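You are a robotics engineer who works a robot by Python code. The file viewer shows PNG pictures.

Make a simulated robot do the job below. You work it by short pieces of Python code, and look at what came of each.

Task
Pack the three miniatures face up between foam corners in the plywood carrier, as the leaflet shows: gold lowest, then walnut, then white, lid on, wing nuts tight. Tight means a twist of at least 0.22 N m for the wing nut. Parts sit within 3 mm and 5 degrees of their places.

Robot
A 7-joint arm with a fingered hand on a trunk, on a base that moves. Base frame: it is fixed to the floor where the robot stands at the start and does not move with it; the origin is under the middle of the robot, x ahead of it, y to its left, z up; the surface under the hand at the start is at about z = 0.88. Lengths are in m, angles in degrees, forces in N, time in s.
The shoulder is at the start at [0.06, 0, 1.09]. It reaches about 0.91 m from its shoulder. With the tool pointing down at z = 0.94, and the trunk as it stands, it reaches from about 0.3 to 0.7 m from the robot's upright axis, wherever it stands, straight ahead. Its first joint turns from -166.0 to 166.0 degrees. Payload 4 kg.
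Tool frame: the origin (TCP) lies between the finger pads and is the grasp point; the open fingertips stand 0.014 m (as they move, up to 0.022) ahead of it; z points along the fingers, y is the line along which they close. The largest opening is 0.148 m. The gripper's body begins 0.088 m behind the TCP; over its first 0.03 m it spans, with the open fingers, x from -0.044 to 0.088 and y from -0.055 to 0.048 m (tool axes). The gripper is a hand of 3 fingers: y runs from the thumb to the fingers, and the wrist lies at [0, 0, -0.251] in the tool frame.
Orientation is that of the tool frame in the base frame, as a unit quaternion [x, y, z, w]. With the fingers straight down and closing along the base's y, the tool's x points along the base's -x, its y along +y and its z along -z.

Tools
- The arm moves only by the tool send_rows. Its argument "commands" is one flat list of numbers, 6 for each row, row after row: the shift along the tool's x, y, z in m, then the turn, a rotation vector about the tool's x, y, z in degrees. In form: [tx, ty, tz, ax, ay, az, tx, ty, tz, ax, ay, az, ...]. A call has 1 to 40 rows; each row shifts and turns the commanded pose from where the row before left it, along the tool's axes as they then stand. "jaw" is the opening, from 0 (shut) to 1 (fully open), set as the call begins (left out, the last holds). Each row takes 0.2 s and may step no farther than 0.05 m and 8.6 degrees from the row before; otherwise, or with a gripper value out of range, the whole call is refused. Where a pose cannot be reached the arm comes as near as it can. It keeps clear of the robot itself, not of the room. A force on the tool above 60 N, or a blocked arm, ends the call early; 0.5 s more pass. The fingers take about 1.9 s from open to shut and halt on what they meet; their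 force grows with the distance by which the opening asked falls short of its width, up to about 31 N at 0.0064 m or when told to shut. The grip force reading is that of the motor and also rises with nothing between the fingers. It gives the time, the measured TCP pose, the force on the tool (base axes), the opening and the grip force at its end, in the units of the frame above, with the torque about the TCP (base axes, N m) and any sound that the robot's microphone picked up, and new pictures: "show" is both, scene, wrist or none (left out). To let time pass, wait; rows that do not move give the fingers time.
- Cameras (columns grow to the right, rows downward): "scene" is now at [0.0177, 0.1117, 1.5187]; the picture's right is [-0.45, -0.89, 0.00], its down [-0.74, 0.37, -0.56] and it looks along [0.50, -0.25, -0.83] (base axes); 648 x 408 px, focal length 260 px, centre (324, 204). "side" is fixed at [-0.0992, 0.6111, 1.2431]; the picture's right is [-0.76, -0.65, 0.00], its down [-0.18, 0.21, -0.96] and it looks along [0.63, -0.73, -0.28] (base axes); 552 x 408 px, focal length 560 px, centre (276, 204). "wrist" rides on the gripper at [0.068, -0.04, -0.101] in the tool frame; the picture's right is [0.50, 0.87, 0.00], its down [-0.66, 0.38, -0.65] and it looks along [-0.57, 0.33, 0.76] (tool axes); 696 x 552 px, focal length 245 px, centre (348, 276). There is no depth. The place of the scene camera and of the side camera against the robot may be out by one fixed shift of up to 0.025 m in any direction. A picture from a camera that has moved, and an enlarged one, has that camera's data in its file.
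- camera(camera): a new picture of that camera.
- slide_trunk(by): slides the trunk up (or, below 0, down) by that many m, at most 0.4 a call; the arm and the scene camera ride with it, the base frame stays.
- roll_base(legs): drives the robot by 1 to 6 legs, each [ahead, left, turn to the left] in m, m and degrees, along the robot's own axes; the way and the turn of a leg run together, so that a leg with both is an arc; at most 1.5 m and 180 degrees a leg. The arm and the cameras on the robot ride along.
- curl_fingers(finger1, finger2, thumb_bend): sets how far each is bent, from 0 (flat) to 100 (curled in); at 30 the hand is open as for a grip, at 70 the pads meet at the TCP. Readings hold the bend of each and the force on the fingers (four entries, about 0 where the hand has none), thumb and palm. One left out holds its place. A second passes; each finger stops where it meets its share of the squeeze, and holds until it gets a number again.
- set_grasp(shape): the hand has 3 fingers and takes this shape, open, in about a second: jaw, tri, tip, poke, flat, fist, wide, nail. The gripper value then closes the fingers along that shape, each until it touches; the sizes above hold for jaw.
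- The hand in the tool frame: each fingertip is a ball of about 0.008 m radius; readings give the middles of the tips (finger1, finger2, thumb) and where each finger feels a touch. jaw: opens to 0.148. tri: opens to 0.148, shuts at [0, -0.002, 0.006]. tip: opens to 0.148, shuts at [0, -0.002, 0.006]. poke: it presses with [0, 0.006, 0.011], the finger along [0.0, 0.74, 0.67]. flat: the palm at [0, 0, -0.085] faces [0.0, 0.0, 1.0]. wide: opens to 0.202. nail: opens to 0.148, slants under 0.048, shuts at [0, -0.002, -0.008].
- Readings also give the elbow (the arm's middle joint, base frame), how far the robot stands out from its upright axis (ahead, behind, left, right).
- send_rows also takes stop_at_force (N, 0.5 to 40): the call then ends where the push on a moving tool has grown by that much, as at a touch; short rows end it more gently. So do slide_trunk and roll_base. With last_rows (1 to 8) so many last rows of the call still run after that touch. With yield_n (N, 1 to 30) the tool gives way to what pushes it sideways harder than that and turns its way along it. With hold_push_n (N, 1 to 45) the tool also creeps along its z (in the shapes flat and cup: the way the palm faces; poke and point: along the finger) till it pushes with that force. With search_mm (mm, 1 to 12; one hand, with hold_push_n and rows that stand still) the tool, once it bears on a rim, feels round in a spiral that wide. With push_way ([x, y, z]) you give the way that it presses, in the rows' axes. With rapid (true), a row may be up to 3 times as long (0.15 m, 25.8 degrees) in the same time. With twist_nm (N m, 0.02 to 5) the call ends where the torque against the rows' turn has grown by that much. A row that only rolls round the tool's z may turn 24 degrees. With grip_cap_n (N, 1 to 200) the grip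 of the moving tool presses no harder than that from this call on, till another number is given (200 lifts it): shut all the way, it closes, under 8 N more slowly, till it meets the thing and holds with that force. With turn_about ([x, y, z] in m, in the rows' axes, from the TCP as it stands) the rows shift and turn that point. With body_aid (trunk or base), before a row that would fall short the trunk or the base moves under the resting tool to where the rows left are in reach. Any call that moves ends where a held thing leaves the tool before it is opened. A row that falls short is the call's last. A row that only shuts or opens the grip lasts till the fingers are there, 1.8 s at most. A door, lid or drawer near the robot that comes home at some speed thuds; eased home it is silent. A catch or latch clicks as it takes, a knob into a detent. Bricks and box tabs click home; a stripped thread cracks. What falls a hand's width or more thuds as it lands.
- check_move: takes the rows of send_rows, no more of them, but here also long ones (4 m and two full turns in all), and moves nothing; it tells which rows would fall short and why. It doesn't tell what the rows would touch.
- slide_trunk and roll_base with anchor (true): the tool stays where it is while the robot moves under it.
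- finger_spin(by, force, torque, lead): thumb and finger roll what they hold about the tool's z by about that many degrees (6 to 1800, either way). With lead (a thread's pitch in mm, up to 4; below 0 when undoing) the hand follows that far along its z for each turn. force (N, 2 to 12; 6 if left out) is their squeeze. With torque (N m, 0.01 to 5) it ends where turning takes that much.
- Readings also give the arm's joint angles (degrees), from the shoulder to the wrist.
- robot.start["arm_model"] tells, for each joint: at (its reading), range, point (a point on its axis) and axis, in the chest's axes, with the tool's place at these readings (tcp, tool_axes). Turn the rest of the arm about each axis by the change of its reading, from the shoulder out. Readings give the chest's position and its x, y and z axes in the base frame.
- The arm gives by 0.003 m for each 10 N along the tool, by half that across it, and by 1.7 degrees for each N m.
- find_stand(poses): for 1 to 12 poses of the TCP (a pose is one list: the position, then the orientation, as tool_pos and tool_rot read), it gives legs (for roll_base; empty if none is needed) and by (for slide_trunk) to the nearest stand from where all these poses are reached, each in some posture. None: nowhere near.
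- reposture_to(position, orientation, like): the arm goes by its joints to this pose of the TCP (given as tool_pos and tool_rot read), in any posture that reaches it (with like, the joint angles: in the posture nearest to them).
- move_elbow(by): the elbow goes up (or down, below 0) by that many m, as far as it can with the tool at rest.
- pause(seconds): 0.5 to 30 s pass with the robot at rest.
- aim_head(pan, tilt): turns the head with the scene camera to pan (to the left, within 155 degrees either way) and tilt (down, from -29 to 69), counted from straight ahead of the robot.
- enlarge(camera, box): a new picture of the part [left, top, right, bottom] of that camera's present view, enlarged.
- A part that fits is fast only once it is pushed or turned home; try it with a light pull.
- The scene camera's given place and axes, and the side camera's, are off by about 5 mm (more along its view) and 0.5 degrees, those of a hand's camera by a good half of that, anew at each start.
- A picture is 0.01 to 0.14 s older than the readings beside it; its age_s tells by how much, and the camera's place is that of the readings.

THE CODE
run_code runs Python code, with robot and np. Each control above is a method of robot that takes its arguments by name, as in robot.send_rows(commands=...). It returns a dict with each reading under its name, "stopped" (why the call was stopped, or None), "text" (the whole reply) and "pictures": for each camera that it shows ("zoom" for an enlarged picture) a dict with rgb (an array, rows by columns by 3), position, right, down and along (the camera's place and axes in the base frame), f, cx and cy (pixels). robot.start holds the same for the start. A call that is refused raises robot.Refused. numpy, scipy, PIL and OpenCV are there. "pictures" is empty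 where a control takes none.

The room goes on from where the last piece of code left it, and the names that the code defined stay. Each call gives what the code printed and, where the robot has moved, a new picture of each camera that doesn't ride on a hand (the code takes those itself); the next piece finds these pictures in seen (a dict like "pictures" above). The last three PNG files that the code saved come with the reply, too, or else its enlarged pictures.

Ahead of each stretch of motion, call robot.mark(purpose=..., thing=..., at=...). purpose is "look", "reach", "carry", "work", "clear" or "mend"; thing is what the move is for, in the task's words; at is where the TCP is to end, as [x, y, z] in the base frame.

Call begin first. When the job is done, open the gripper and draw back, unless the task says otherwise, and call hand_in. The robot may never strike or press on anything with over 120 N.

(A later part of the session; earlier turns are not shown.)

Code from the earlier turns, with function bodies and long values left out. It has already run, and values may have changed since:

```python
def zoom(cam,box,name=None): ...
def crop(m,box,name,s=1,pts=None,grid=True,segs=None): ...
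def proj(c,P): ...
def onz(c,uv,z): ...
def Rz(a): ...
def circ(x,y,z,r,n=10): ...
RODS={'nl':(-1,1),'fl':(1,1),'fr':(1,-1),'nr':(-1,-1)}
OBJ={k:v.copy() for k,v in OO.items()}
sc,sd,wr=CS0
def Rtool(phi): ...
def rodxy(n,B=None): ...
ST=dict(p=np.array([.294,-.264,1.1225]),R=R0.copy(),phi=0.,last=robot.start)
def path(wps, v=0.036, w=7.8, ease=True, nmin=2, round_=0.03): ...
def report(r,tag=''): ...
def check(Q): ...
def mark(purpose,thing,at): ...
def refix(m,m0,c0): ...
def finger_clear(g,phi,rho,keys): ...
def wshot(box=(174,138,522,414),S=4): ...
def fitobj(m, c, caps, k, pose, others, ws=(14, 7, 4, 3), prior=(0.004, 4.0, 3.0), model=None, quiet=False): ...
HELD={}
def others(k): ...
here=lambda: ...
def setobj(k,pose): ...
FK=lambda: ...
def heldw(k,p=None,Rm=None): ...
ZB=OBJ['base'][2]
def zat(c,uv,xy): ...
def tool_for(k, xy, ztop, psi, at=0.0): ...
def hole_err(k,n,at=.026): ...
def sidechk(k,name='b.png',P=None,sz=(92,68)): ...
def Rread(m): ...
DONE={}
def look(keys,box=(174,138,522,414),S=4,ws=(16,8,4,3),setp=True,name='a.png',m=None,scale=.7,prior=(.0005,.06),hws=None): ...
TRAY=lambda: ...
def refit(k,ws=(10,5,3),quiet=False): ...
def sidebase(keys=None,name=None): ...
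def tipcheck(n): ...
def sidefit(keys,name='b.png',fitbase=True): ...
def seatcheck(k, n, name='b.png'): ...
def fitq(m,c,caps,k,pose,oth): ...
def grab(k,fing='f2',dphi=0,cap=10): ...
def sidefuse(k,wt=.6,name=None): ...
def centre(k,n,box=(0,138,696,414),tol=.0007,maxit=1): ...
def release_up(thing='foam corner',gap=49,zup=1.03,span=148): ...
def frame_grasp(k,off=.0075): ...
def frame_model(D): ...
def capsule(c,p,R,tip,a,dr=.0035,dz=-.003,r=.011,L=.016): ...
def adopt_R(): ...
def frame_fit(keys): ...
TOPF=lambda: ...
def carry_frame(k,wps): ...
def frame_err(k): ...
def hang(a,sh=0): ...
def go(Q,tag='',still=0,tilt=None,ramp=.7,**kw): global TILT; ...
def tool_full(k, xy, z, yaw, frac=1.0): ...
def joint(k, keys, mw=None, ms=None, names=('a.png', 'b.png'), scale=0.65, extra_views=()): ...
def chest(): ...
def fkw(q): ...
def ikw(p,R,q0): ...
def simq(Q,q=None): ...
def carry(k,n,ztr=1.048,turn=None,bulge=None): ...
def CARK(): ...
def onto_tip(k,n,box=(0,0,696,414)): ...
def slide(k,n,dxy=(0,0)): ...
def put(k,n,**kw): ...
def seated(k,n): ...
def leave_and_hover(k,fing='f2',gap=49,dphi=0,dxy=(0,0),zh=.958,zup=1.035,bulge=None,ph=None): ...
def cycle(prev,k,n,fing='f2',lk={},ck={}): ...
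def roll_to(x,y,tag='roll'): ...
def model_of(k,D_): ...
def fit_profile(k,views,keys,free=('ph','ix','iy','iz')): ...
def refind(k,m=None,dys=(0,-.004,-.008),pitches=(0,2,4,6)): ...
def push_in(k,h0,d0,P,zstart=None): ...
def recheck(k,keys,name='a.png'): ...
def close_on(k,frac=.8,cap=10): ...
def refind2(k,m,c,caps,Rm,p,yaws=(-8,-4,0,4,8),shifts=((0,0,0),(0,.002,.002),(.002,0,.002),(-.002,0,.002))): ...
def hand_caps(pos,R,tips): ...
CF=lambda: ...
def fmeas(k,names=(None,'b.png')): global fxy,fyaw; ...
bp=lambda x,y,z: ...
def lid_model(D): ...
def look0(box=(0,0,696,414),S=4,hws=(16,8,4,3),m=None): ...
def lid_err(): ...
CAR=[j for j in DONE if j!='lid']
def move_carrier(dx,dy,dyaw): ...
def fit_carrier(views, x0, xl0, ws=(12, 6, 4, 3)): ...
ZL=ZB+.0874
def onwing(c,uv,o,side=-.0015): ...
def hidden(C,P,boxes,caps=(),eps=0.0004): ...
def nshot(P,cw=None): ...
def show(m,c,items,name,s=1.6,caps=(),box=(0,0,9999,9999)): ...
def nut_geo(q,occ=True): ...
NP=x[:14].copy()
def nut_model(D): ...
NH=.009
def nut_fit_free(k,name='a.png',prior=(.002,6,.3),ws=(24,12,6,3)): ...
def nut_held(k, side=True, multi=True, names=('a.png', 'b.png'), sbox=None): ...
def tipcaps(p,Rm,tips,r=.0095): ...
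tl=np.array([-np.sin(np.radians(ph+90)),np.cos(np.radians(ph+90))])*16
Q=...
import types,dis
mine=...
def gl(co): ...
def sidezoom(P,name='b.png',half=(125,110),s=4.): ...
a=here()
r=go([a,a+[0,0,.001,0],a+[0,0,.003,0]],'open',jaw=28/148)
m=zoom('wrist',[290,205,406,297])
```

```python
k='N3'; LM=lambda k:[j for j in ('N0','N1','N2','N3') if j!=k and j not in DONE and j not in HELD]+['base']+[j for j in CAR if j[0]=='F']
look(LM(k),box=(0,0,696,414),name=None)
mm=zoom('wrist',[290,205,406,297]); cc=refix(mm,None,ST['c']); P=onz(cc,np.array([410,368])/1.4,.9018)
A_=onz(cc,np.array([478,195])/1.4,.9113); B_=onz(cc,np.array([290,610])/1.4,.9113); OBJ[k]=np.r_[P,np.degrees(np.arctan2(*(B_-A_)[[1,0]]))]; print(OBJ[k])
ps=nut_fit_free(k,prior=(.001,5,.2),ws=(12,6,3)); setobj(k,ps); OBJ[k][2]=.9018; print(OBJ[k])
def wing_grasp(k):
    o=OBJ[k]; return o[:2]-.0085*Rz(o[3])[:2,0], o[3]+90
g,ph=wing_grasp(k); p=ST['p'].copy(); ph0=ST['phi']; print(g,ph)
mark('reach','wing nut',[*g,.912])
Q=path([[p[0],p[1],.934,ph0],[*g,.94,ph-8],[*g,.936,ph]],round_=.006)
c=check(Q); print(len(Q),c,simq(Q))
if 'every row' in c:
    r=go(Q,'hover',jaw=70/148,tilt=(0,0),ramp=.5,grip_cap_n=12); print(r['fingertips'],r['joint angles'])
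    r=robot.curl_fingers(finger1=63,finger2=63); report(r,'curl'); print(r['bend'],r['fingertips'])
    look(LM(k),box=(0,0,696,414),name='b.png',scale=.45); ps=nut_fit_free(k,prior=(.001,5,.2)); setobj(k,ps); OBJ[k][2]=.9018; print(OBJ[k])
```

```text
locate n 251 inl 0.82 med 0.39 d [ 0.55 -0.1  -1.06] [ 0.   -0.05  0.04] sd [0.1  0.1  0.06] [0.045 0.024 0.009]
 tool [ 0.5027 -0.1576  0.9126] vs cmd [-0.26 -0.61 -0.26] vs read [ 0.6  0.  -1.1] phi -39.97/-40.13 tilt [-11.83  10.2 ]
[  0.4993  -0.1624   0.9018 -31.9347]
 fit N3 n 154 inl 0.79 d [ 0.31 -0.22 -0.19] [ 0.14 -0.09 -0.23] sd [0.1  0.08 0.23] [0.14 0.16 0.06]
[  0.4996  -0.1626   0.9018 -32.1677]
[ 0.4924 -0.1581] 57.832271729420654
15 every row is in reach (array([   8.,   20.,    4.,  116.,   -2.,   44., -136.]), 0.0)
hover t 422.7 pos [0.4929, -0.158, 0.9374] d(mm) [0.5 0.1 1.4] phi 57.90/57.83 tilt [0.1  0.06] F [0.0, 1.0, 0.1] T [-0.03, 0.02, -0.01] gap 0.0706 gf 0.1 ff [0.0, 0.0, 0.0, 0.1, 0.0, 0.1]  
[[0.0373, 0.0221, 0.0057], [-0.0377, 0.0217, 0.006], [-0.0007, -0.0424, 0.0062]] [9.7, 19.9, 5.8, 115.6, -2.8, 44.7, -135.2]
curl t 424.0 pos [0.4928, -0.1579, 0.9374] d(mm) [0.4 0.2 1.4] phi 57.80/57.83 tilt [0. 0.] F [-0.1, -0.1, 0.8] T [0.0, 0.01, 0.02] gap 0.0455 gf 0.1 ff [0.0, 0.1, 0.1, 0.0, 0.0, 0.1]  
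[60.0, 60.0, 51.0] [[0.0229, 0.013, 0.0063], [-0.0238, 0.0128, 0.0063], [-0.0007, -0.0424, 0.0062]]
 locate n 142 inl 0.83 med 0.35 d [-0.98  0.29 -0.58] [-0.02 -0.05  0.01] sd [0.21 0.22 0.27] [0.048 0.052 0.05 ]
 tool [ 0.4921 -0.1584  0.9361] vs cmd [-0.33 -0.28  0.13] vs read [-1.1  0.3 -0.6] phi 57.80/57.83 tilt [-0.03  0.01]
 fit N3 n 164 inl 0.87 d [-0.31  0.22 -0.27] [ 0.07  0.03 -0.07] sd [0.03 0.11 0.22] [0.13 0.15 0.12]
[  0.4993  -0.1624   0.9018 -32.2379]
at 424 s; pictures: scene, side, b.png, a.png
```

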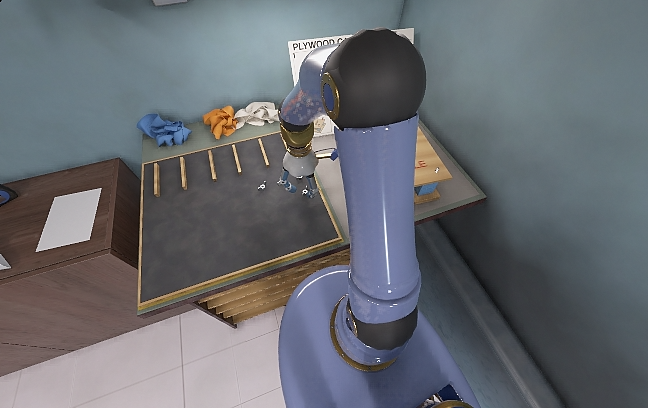

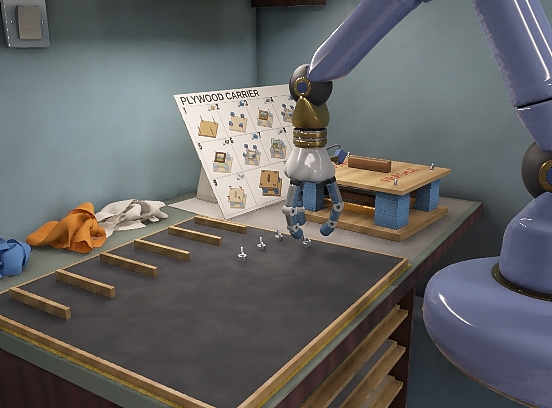

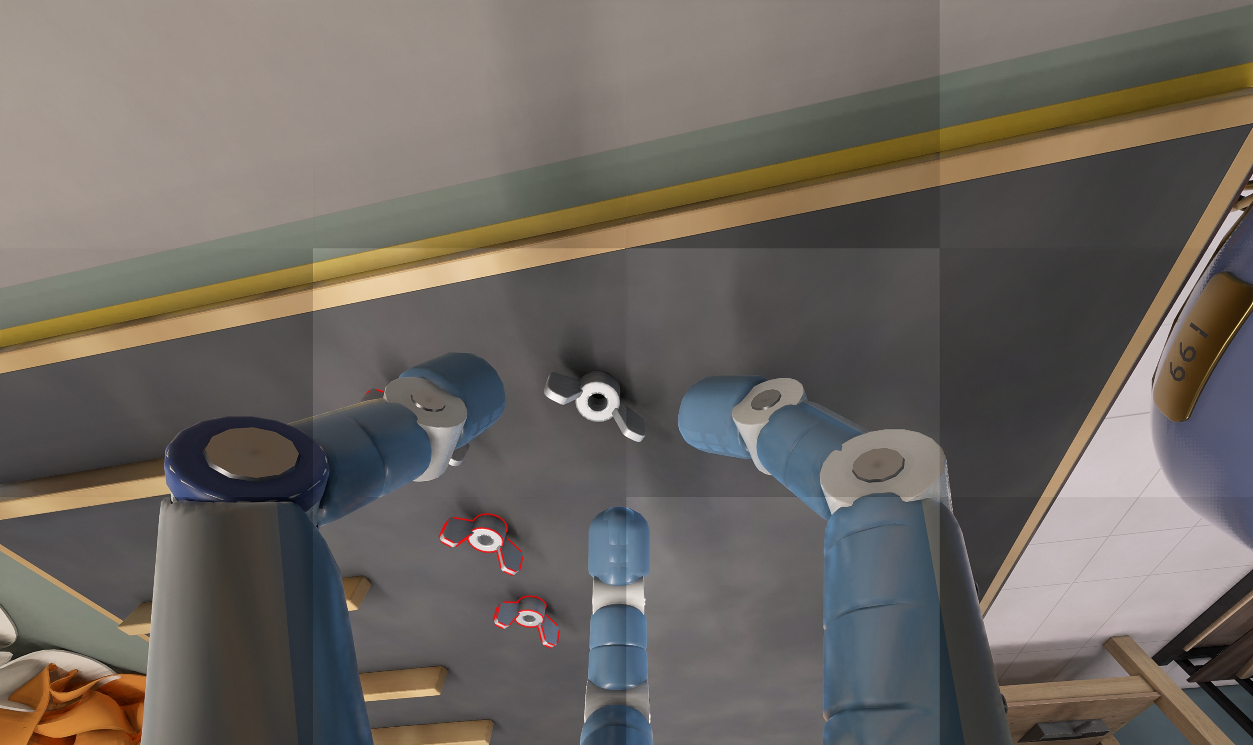

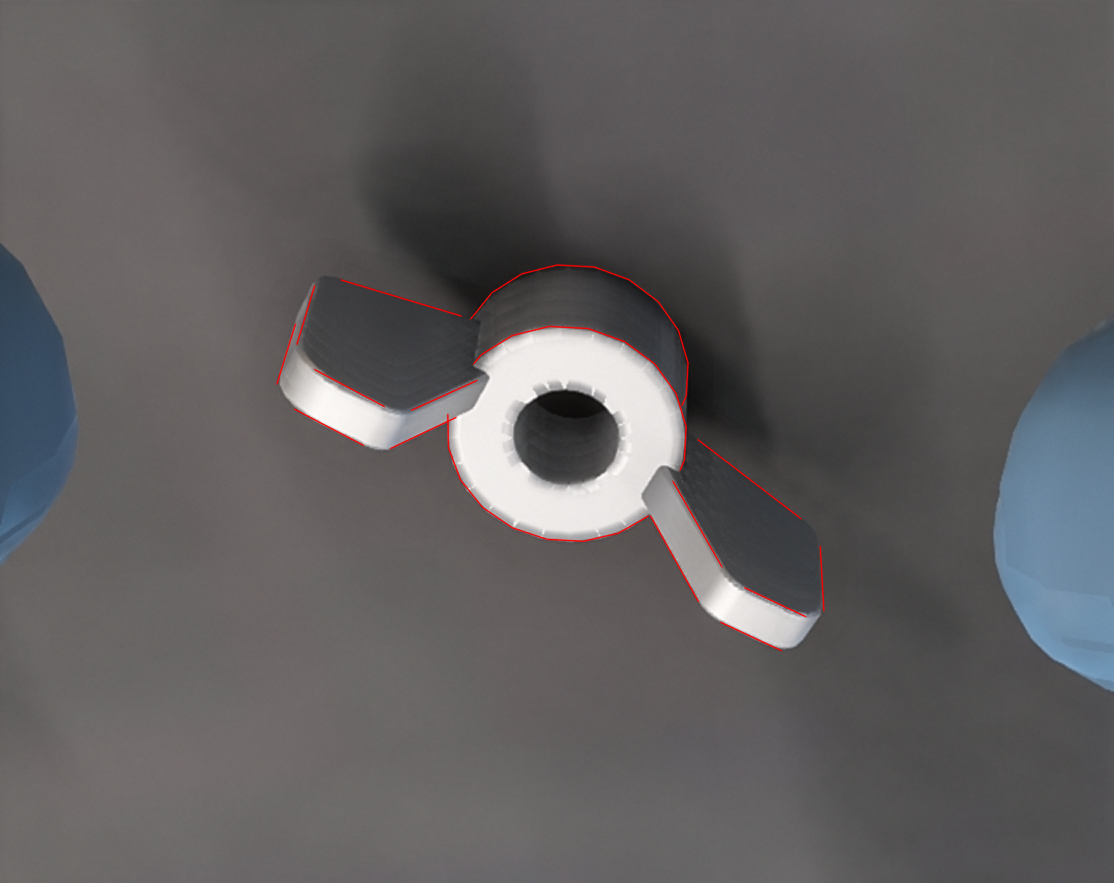

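```python
Eh,Bh=nut_geo(NP); _q=NP.copy(); _q[1]=-.62; NG=(np.concatenate([Eh,np.array(circ(0,0,-.00055,.00341,14))]),nut_geo(_q)[1])
def wing_grasp(k):
    o=OBJ[k]; return o[:2]-.0087*Rz(o[3])[:2,0], o[3]+90
g,ph=wing_grasp(k); a=here(); T=np.r_[g,.9121,ph]
r=go([a+(T-a)*np.array([u,u,v,u]) for u,v in ((.6,.12),(1,.45),(1,.78),(1,.94),(1,1))],'down',stop_at_force=2.5)
look(LM(k),box=(0,0,696,414),name=None); ps=nut_fit_free(k,prior=(.001,5,.2)); e=Rz(-ph)@(ST['pm']-np.r_[ps[1][:2]-.0087*Rz(OBJ[k][3])[:2,0],ps[1][2]+.0103]); print('off (across, along, up) mm',np.round(e*1e3,2))
if not r['stopped'] and abs(e[0])<.002 and abs(e[1])<.0018 and abs(e[2])<.002:
    r=robot.curl_fingers(finger1=74,finger2=74); report(r,'pinch'); print(r['bend'],r['fingertips'],r.get('touch'))
    look(LM(k),box=(0,0,696,414),name=None)
    Rt=ST['Rm']; HELD[k]=(Rt.T@ps[0],Rt.T@(ps[1]-ST['pm'])); b=nut_held(k)
```

```text
down t 425.7 pos [0.4931, -0.1563, 0.9116] d(mm) [ 1.2  1.5 -0.5] phi 57.80/57.76 tilt [0. 0.] F [0.2, -0.9, 0.4] T [0.02, 0.01, -0.03] gap 0.0417 gf 0.1 ff [0.0, 0.0, 0.0, 0.1, 0.1, 0.1]  
 locate n 201 inl 0.79 med 0.37 d [-1.21  0.08 -0.05] [ 0.01 -0.07  0.04] sd [0.19 0.17 0.23] [0.043 0.051 0.048]
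 tool [ 0.4921 -0.1572  0.9115] vs cmd [ 0.18  0.54 -0.56] vs read [-1.3  0.1 -0. ] phi 57.76/57.76 tilt [-0.04  0.01]
 fit N3 n 213 inl 0.74 d [-0.02  0.09 -0.3 ] [ 0.1  -0.    0.01] sd [0.02 0.09 0.14] [0.12 0.14 0.13]
off (across, along, up) mm [ 0.49  0.07 -0.26]
pinch t 427.0 pos [0.4928, -0.1563, 0.9119] d(mm) [0.7 0.9 0.4] phi 57.80/57.76 tilt [0. 0.] F [0.4, 0.6, 0.1] T [0.02, -0.02, 0.02] gap 0.0314 gf 3.7 ff [3.6, 3.5, 0.0, 0.0, 0.0, 0.0]  
[70.0, 71.0, 51.0] [[0.0078, 0.0031, 0.0035], [-0.0067, 0.004, 0.0026], [-0.0007, -0.0424, 0.0062]] [[0.0018, 0.0028, 0.0041], [-0.0003, 0.0034, 0.0044], None]
 locate n 199 inl 0.76 med 0.38 d [-1.31  0.09  0.07] [ 0.02 -0.07  0.04] sd [0.19 0.18 0.23] [0.043 0.051 0.049]
 tool [ 0.4917 -0.1572  0.9119] vs cmd [-0.39  0.04  0.39] vs read [-1.5  0.1  0.1] phi 57.75/57.76 tilt [-0.02 -0.  ]
 nut [(176, 0.76), (14, 0.43)] in hand [  0.65 -11.39  10.06] yaw-phi 88.1 tilt [ 1.7 -0.1] sd [0.03 0.08 0.13 0.18 0.23 0.19]
at 427 s; pictures: scene, side, a.png, b.png
```

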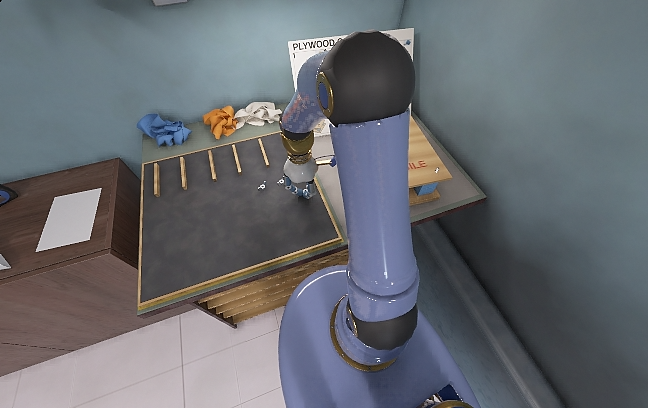

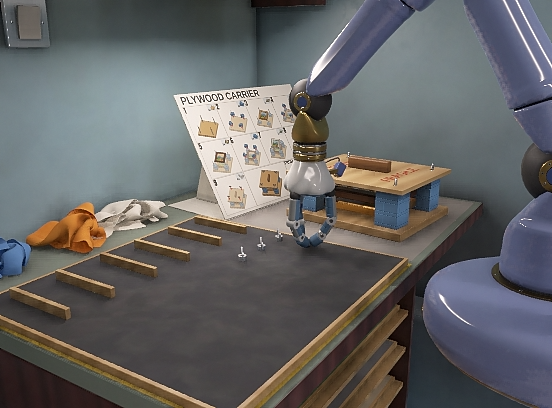

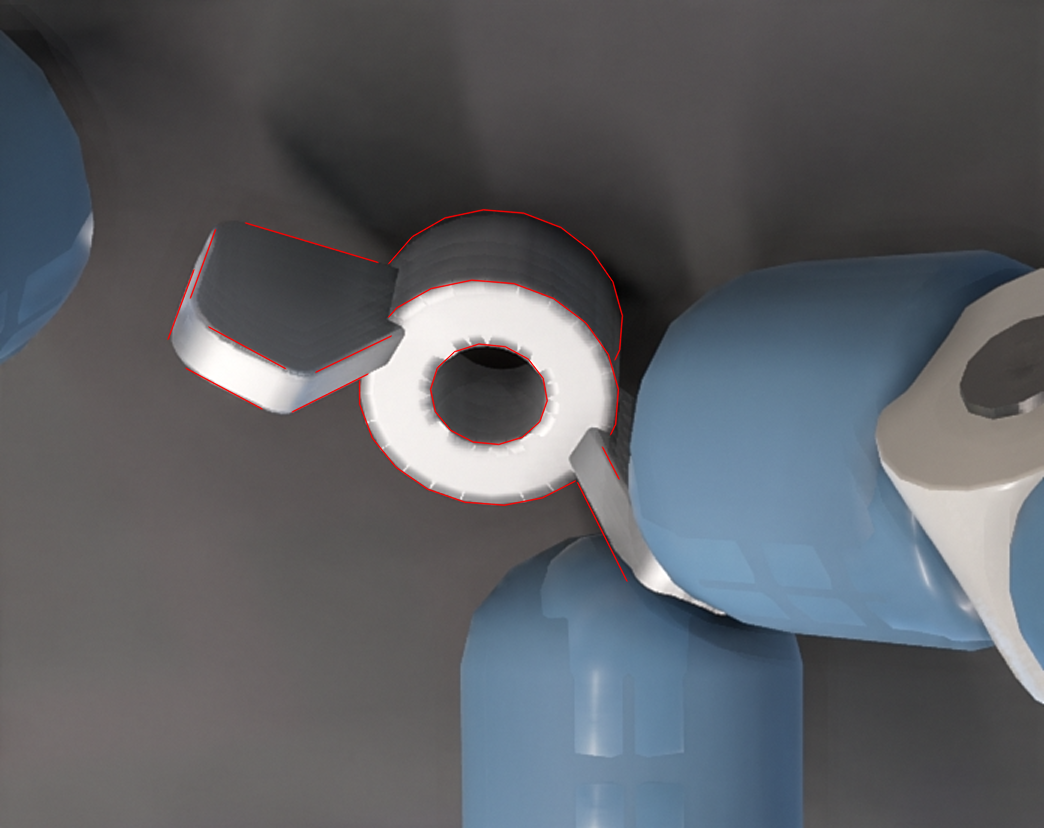

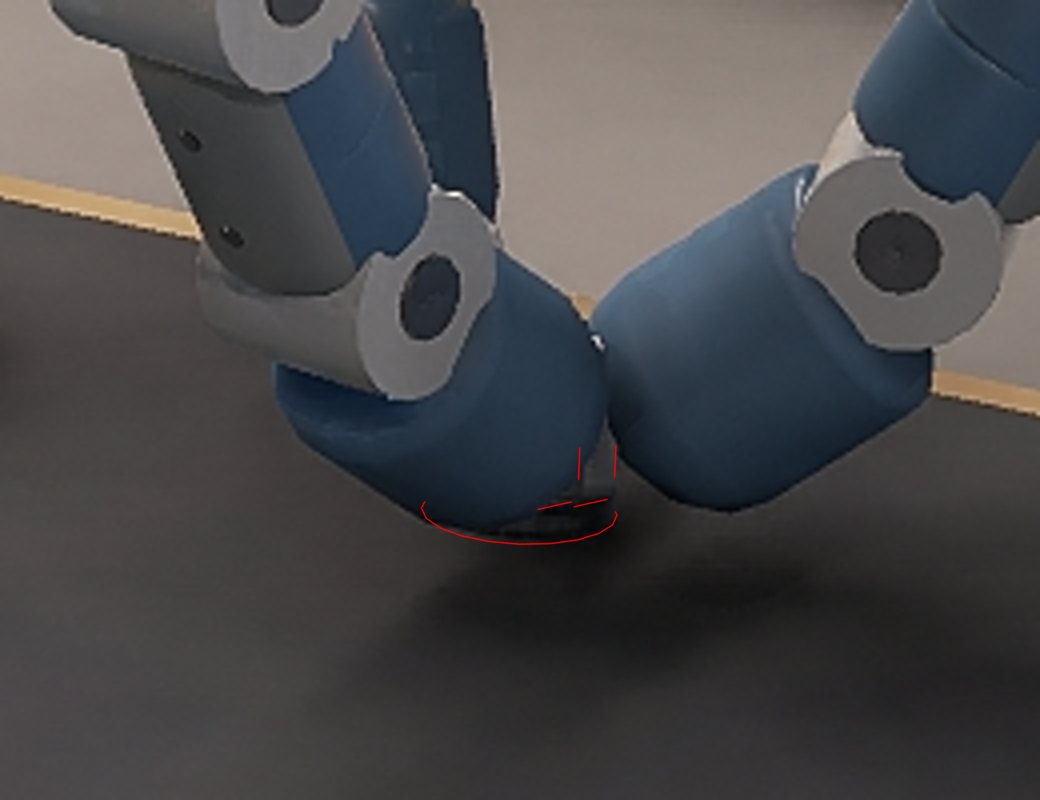

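```python
mark('carry','wing nut',[*rodxy('nl'),ZB+.1012+.009+.01])
p=ST['p'].copy(); r=go([np.r_[p[:2],p[2]+dz,ST['phi']] for dz in (.003,.011,.022,.028)],'lift'); print(r['fingertips'],r.get('touch'))
def lookn(k,keys=None,name=None):
    _H=HELD.pop(k,None)
    try: look(keys or LM(k),box=(0,0,696,414),name=name,scale=.4)
    finally:
        if _H is not None: HELD[k]=_H
OBJ[k][2]=-1; lookn(k); b=nut_held(k,side=False)
```

```text
lift t 428.2 pos [0.492, -0.1576, 0.9406] d(mm) [ 0.3 -0.4  0.7] phi 57.80/57.76 tilt [0. 0.] F [0.8, -0.9, -1.3] T [0.01, -0.04, -0.02] gap 0.0322 gf 4.6 ff [4.7, 4.7, 0.0, 0.0, 0.0, 0.0]  
[[0.0088, 0.0035, 0.0054], [-0.0048, 0.0045, 0.0028], [-0.0007, -0.0424, 0.0062]] [[0.0034, 0.0038, 0.0048], [0.0014, 0.0037, 0.0043], None]
 locate n 174 inl 0.78 med 0.38 d [-0.46  0.89 -0.46] [ 0.02 -0.02 -0.01] sd [0.21 0.17 0.23] [0.047 0.051 0.05 ]
 tool [ 0.4915 -0.1573  0.9397] vs cmd [-0.21 -0.07 -0.19] vs read [-0.5  0.9 -0.4] phi 57.79/57.76 tilt [-0.03 -0.01]
 nut [(156, 0.66)] in hand [  0.19 -10.48  10.46] yaw-phi -87.6 tilt [ 8.4 -2.1] sd [0.04 0.12 0.2  0.21 0.25 0.23]
at 428 s; pictures: scene, side, a.png
```

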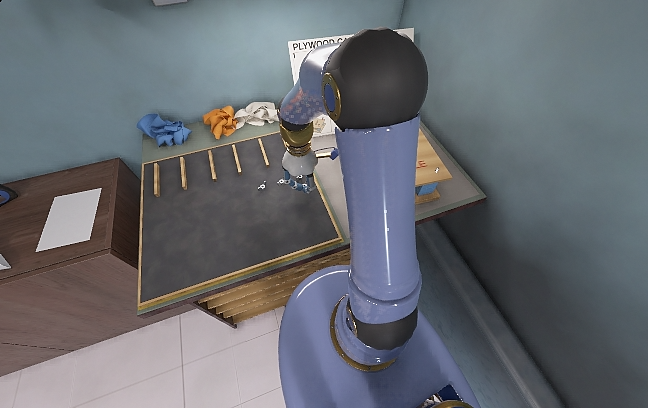

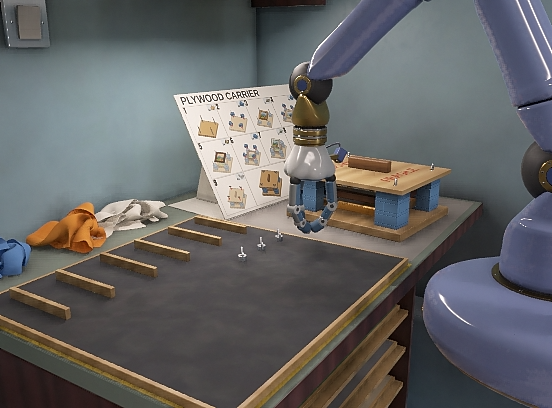

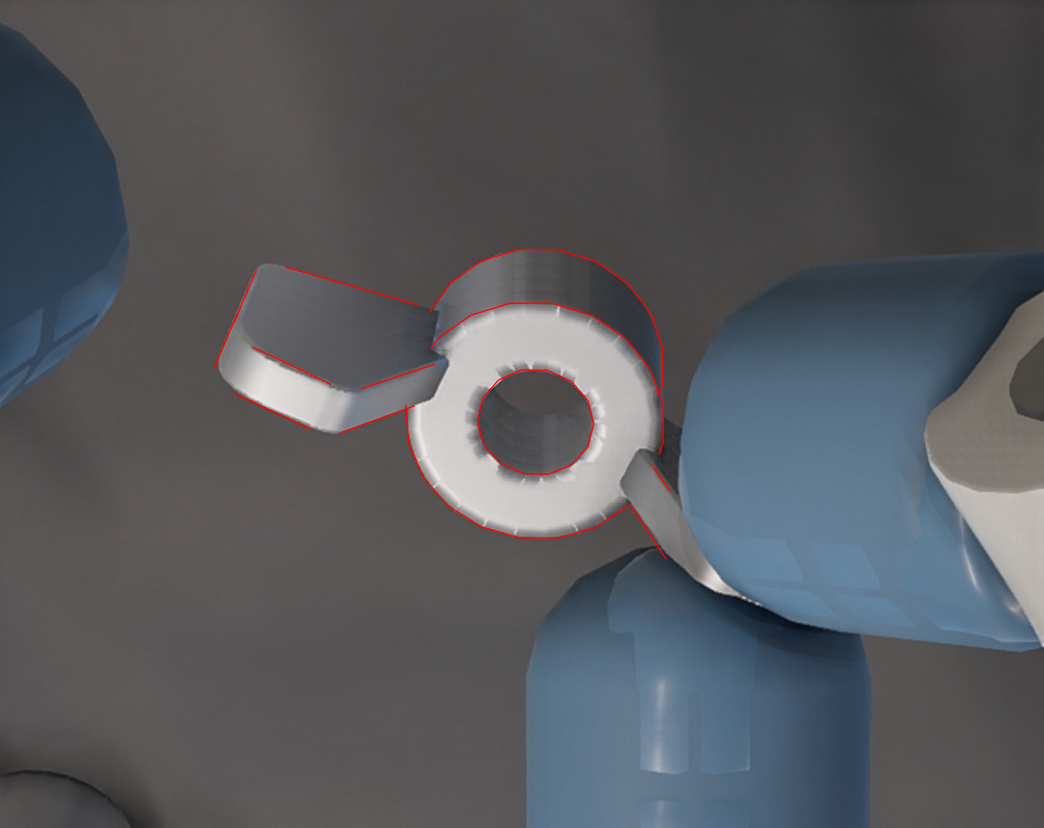

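```python
ZT=ZB+.1012
def nut_pose(k,xy,zbot,dyaw=0,frac=1.):
    tw,y0,tl_,Rw=heldw(k); return tool_full(k,xy,zbot+NH,y0+dyaw,frac)
n='nl'; T,tl=nut_pose(k,rodxy(n),ZT+.015,dyaw=-14); print(T,tl)
p=ST['p'].copy(); ph0=ST['phi']
Q=path([[p[0],p[1]-.01,.985,ph0],[.47,-.255,1.04,(ph0+T[3])/2],[T[0],T[1]+.005,1.045,T[3]],T],v=.03,round_=.03)
c=check(Q); print(len(Q),c,simq(Q))
def nut_err(k,n):
    tw,yaw,tl_,Rw=heldw(k); b_=tw+Rw@[0,0,-NH]; e=b_[:2]-RXY[n]
    print(' bore off',np.round(e*1e3,2),'bottom over tip %.1f'%((b_[2]-ZT)*1e3),'tilt',np.round(tl_,1)); return e,b_[2]-ZT,tl_
RXY={j:rodxy(j).copy() for j in RODS}
if 'every row' in c:
    r=go(Q,'carry',tilt=tl); print(r['fingertips'],r['joint angles'])
    lookn(k,['lid']+LM(k),name='c.png'); b=nut_held(k); nut_err(k,n)
```

```text
[ 0.4165 -0.3411  1.0353 43.7621] [-7.6734  4.0289]
11 every row is in reach (array([  27.,    1.,   -7.,  121.,    0.,   58., -153.]), 0.0)
carry t 430.8 pos [0.4176, -0.3426, 1.0358] d(mm) [ 1.1 -1.5  0.5] phi 44.07/43.76 tilt [-7.76  4.25] F [-1.1, -0.2, 0.1] T [0.0, 0.01, 0.01] gap 0.0322 gf 4.8 ff [4.7, 4.6, 0.1, 0.0, 0.0, 0.0]  
[[0.0099, 0.003, 0.0055], [-0.0048, 0.0045, 0.0028], [-0.0007, -0.0424, 0.0062]] [22.5, 2.6, -5.7, 119.0, -9.3, 61.1, -142.5]
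 locate n 199 inl 0.78 med 0.34 d [-0.44  0.67  0.51] [ 0.04 -0.02  0.02] sd [0.15 0.18 0.29] [0.035 0.037 0.036]
 tool [ 0.4162 -0.3419  1.0362] vs cmd [-0.34 -0.87  0.9 ] vs read [-0.5  0.7  0.5] phi 44.00/43.76 tilt [-7.59  4.23]
 nut [(161, 0.68), (12, 0.5)] in hand [  0.31 -10.5   10.28] yaw-phi -86.9 tilt [ 0.9 -0.1] sd [0.03 0.06 0.14 0.18 0.23 0.18]
 bore off [-0.39 -0.76] bottom over tip 16.1 tilt [ 0.9 -0.1]
at 431 s; pictures: scene, side, c.png, a.png, b.png
```

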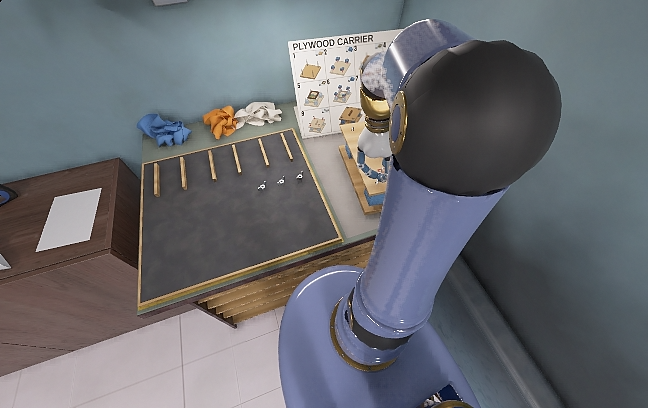

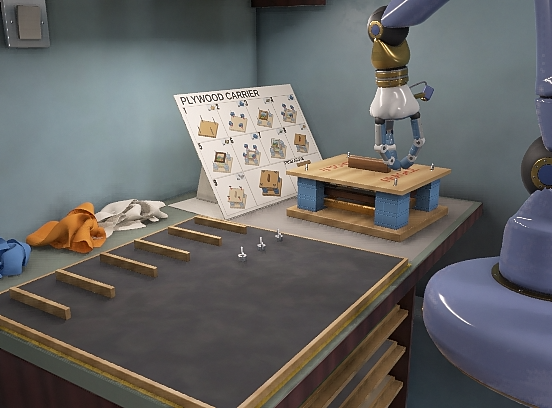

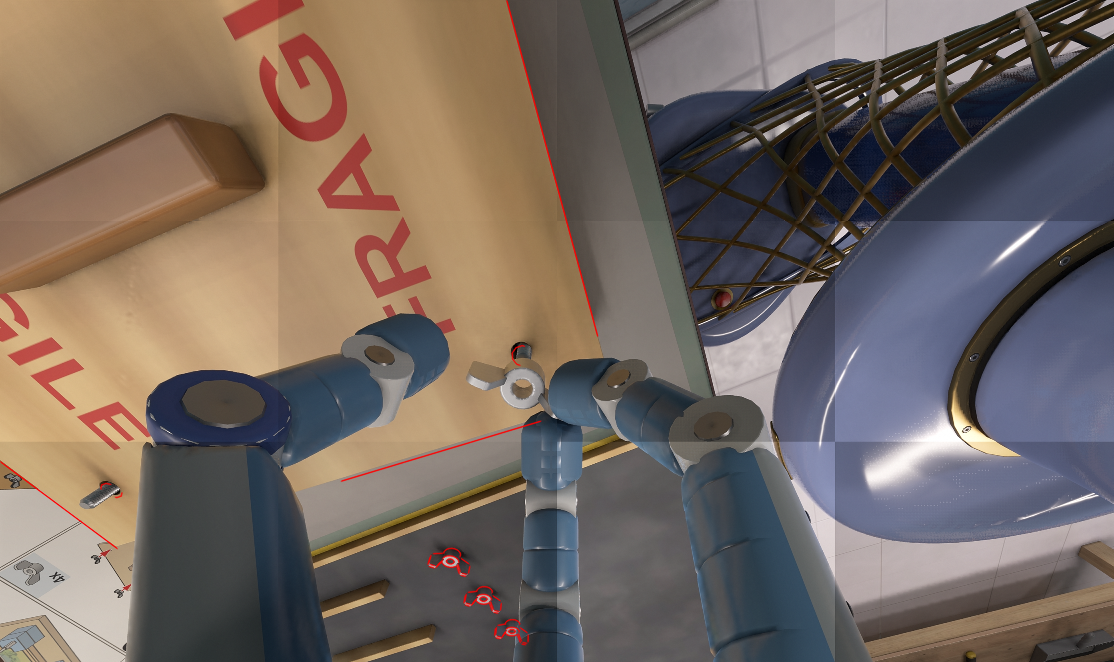

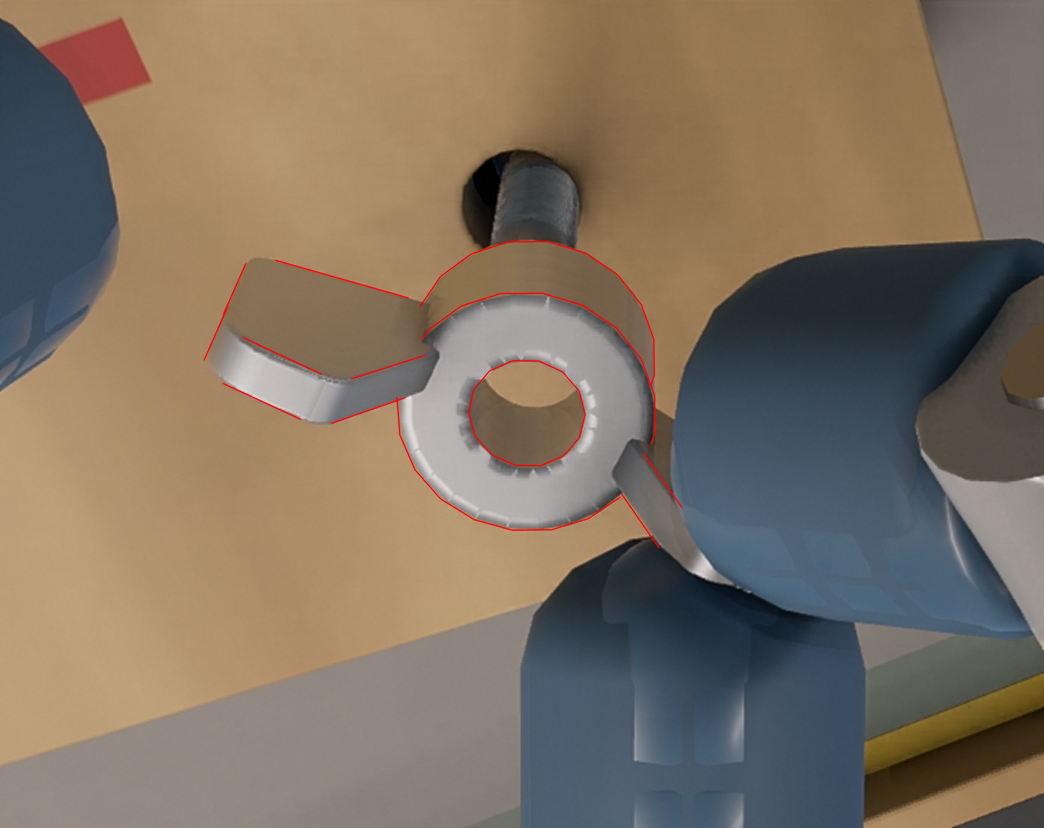

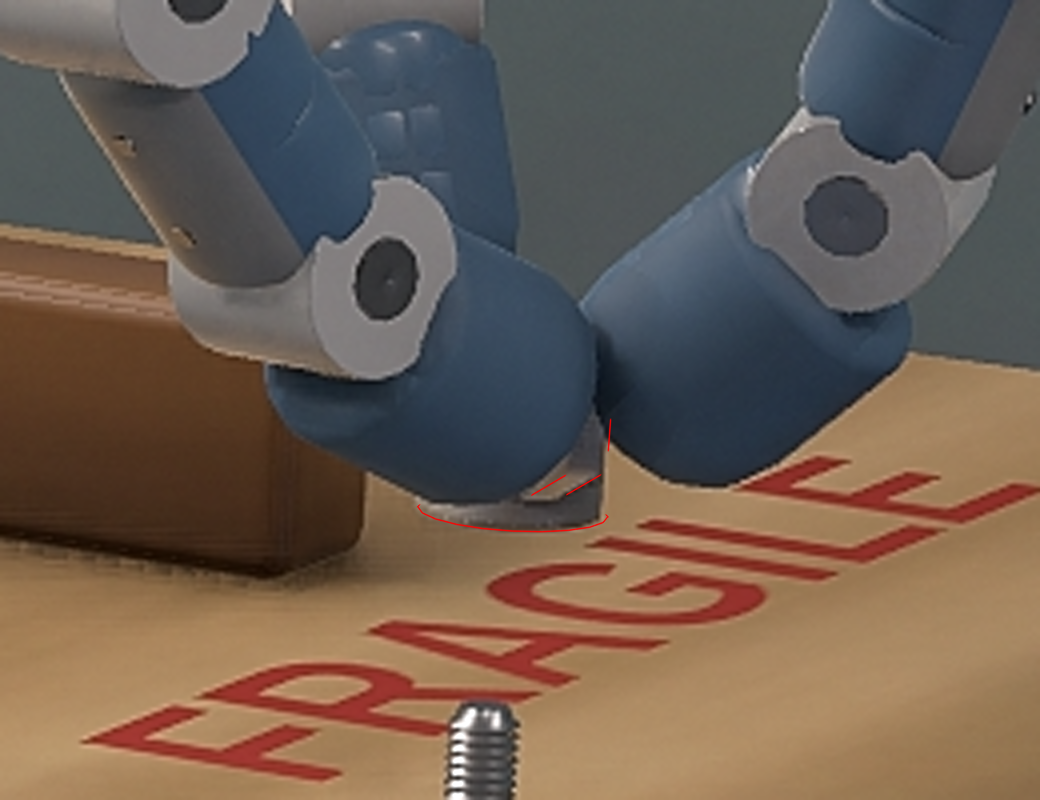

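```python
import inspect
print(ST['last']['text'])
m=robot.camera(camera='wrist')
from PIL import Image
Image.fromarray(m['pictures']['wrist']['rgb']).save('a.png')
```

```text
time_s: 430.8
tool_pos: [0.4176, -0.3426, 1.0358]
tool_rot: [-0.374, 0.924, -0.049, -0.06]
ft_force: [-1.1, -0.2, 0.1]
wrist_torque: [0.0, 0.01, 0.01]
finger_gap: 0.0322
gripper_force: 4.8
shape: fingers
bend: [70.0, 72.0, 51.0]
finger forces: [4.7, 4.6, 0.1, 0.0, 0.0, 0.0]
fingertips: [[0.0099, 0.003, 0.0055], [-0.0048, 0.0045, 0.0028], [-0.0007, -0.0424, 0.0062]]
touch: [[0.0044, 0.0043, 0.0038], [0.0007, 0.0038, 0.0049], -]
joint angles: [22.5, 2.6, -5.7, 119.0, -9.3, 61.1, -142.5]
elbow: [0.1495, -0.2415, 1.4221]
joints allow a turn about the tool's z of: [310.0, -30.0]
trunk travel left (down, up): [-0.523, 0.067]
robot x, y, heading: [0.0394, -0.245, 15.2]
stands out: [0.42, 0.291, 0.307, 0.301]
chest position: [0.0407, -0.247, 1.088]
chest axes: [[0.966, 0.2587, -0.0002], [-0.2587, 0.966, 0.0001], [0.0002, 0.0, 1.0]]
head pan, tilt: [-26.7, 55.9]
at 431 s; pictures: a.png
```

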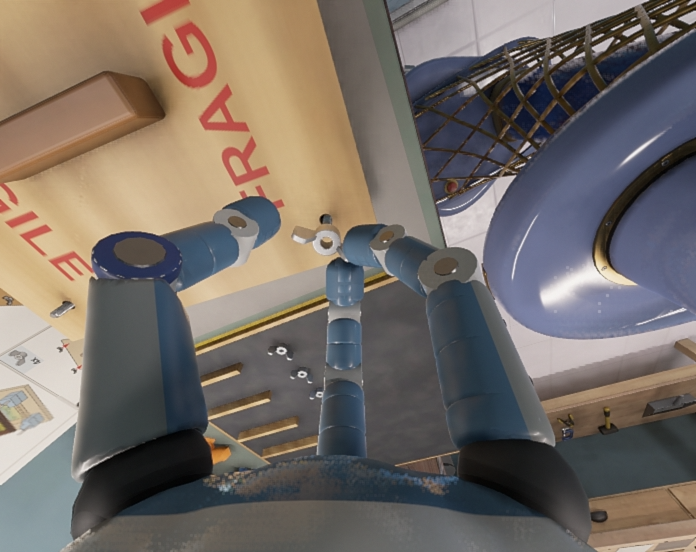

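```python
k='N3'; n='nl'
T,tl=nut_pose(k,RXY[n],ZT+.003)
print(T,tl,here())
mark('carry','wing nut',T-[0,0,.007,0])
Q=path([T],v=.005,nmin=4); print(check(Q))
r=go(Q,'down',tilt=tl,stop_at_force=3)
lookn(k,keys=['lid','base'] if 'lid' in OBJ else None)
nut_held(k,side=True,multi=False,names=('a.png',None)); nut_err(k,n)
ms,cs=sidezoom(np.r_[RXY[n],ZT+.003],'b.png')
print(list(OBJ))
```

```text
[ 0.4166 -0.3409  1.023  43.7391] [-8.5704  4.1605] [ 0.4162 -0.3419  1.0362 43.7621]
every row is in reach
down t 432.3 pos [0.4178, -0.3403, 1.0224] d(mm) [ 1.2  0.6 -0.6] phi 43.97/43.74 tilt [-8.35  3.9 ] F [-0.5, 0.3, -1.1] T [-0.04, 0.0, -0.02] gap 0.0322 gf 4.5 ff [4.7, 4.7, 0.0, 0.0, 0.1, 0.0]  
 locate n 15 inl 0.27 med 2.26 d [-0.47  0.16  0.15] [ 0.   -0.02  0.  ] sd [0.28 0.22 0.29] [0.057 0.051 0.046]
 tool [ 0.418  -0.3405  1.0226] vs cmd [ 1.43  0.44 -0.41] vs read [-0.5  0.2  0.2] phi 44.03/43.74 tilt [-8.37  3.82]
 nut [(163, 0.66), (15, 0.4)] in hand [  0.02 -10.39  10.86] yaw-phi -86.4 tilt [ 0.2 -0.3] sd [0.04 0.06 0.18 0.17 0.23 0.18]
 bore off [1.66 0.69] bottom over tip 2.0 tilt [ 0.2 -0.3]
['F0', 'F1', 'F2', 'F3', 'F4', 'F5', 'F6', 'F7', 'F8', 'F9', 'F10', 'F11', 'base', 'white', 'walnut', 'gold', 'lid', 'N0', 'N1', 'N2', 'N3']
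at 432 s; pictures: scene, side, a.png, b.png
```

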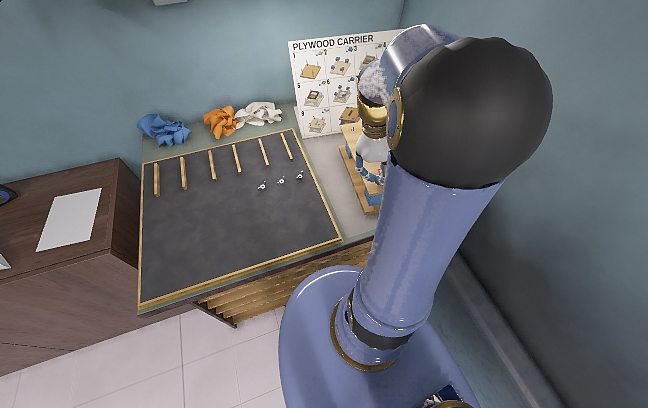

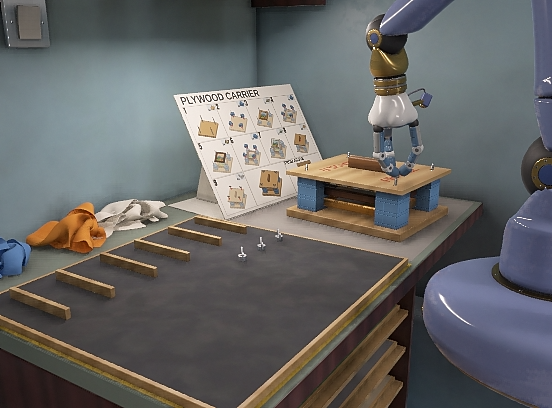

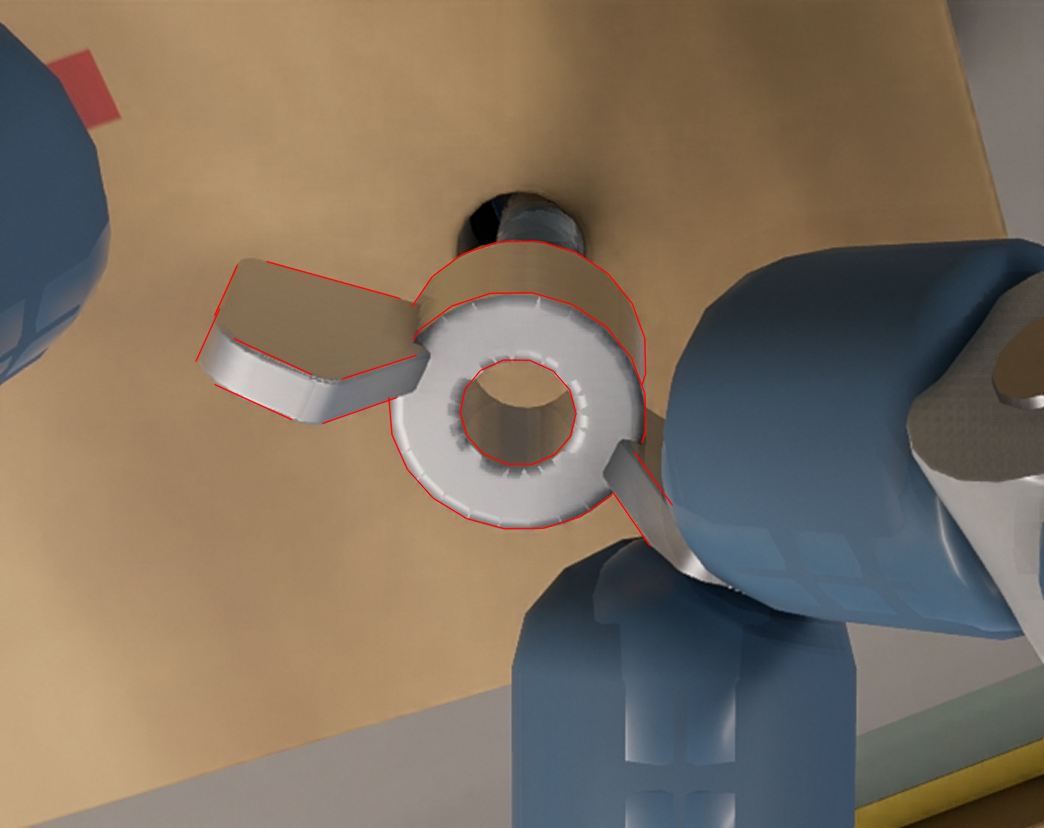

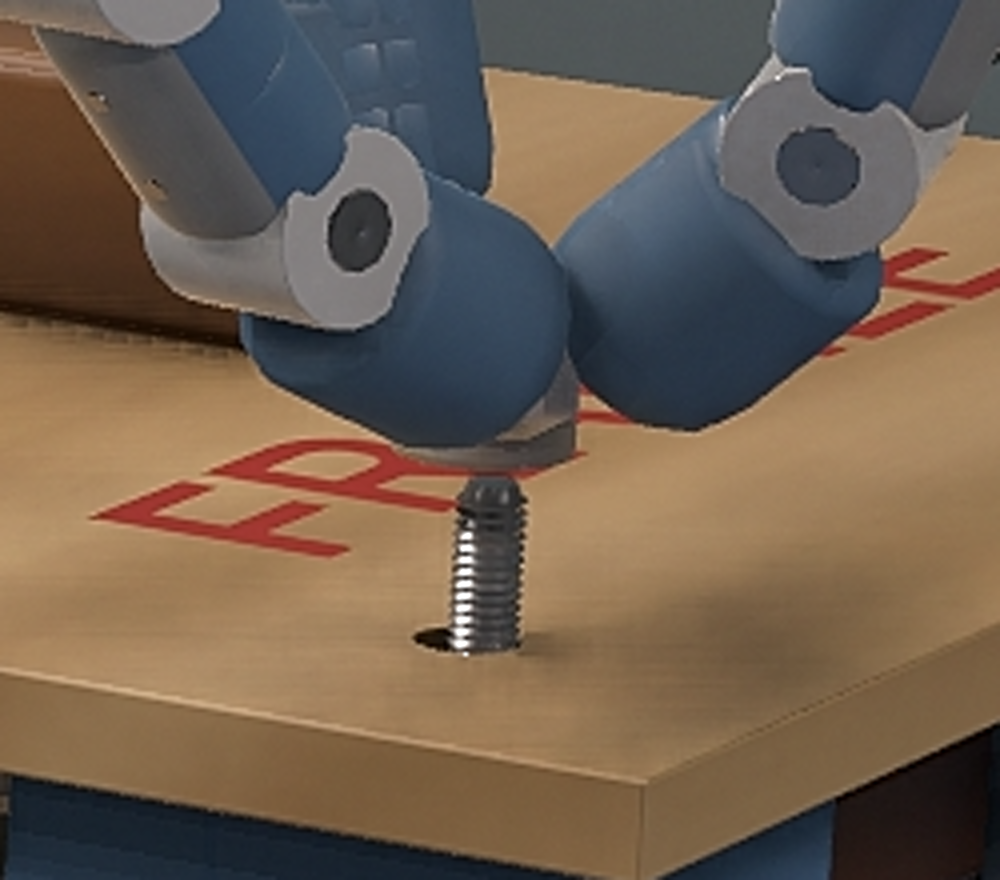

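```python
lookn(k,name='c.png')
nut_held(k,side=True,multi=False,names=(None,None)); nut_err(k,n)
def rod_overlay(k,n,name='a.png'):
    m,c=nshot(np.r_[RXY[n],ZT]); segs=[]
    a=np.radians(np.arange(0,361,15))
    def circ(cen,r_,R_=np.eye(3)):
        P=np.array([cen+R_@[r_*np.cos(t),r_*np.sin(t),0] for t in a]); U=np.array([proj(c,p) for p in P]); return [(U[i],U[i+1]) for i in range(len(U)-1)]
    segs+=circ(np.r_[RXY[n],ZL],.003)+circ(np.r_[RXY[n],ZT-.001],.003)
    if k in HELD:
        tw,yaw,tl_,Rw=heldw(k); segs+=circ(tw,.0034,Rw)+circ(tw+Rw@[0,0,-NH],.0034,Rw)+circ(tw+Rw@[0,0,-NH],.0075,Rw)
    crop(m,[0,0,9999,9999],name,1.5,segs=segs,grid=False)
rod_overlay(k,n)
```

```text
locate n 176 inl 0.86 med 0.34 d [-0.48  0.37 -0.29] [ 0.   -0.04 -0.02] sd [0.33 0.33 0.37] [0.041 0.048 0.05 ]
 tool [ 0.418  -0.3402  1.0222] vs cmd [-0.04  0.22 -0.44] vs read [-0.6  0.4 -0.3] phi 44.02/43.74 tilt [-8.37  3.85]
 nut [(156, 0.69), (14, 0.5)] in hand [ -0.79 -10.12  12.34] yaw-phi -85.9 tilt [-0.1  0.3] sd [0.04 0.06 0.16 0.18 0.23 0.18]
 bore off [1.81 1.39] bottom over tip -0.0 tilt [-0.1  0.3]
at 432 s; pictures: c.png, a.png
```

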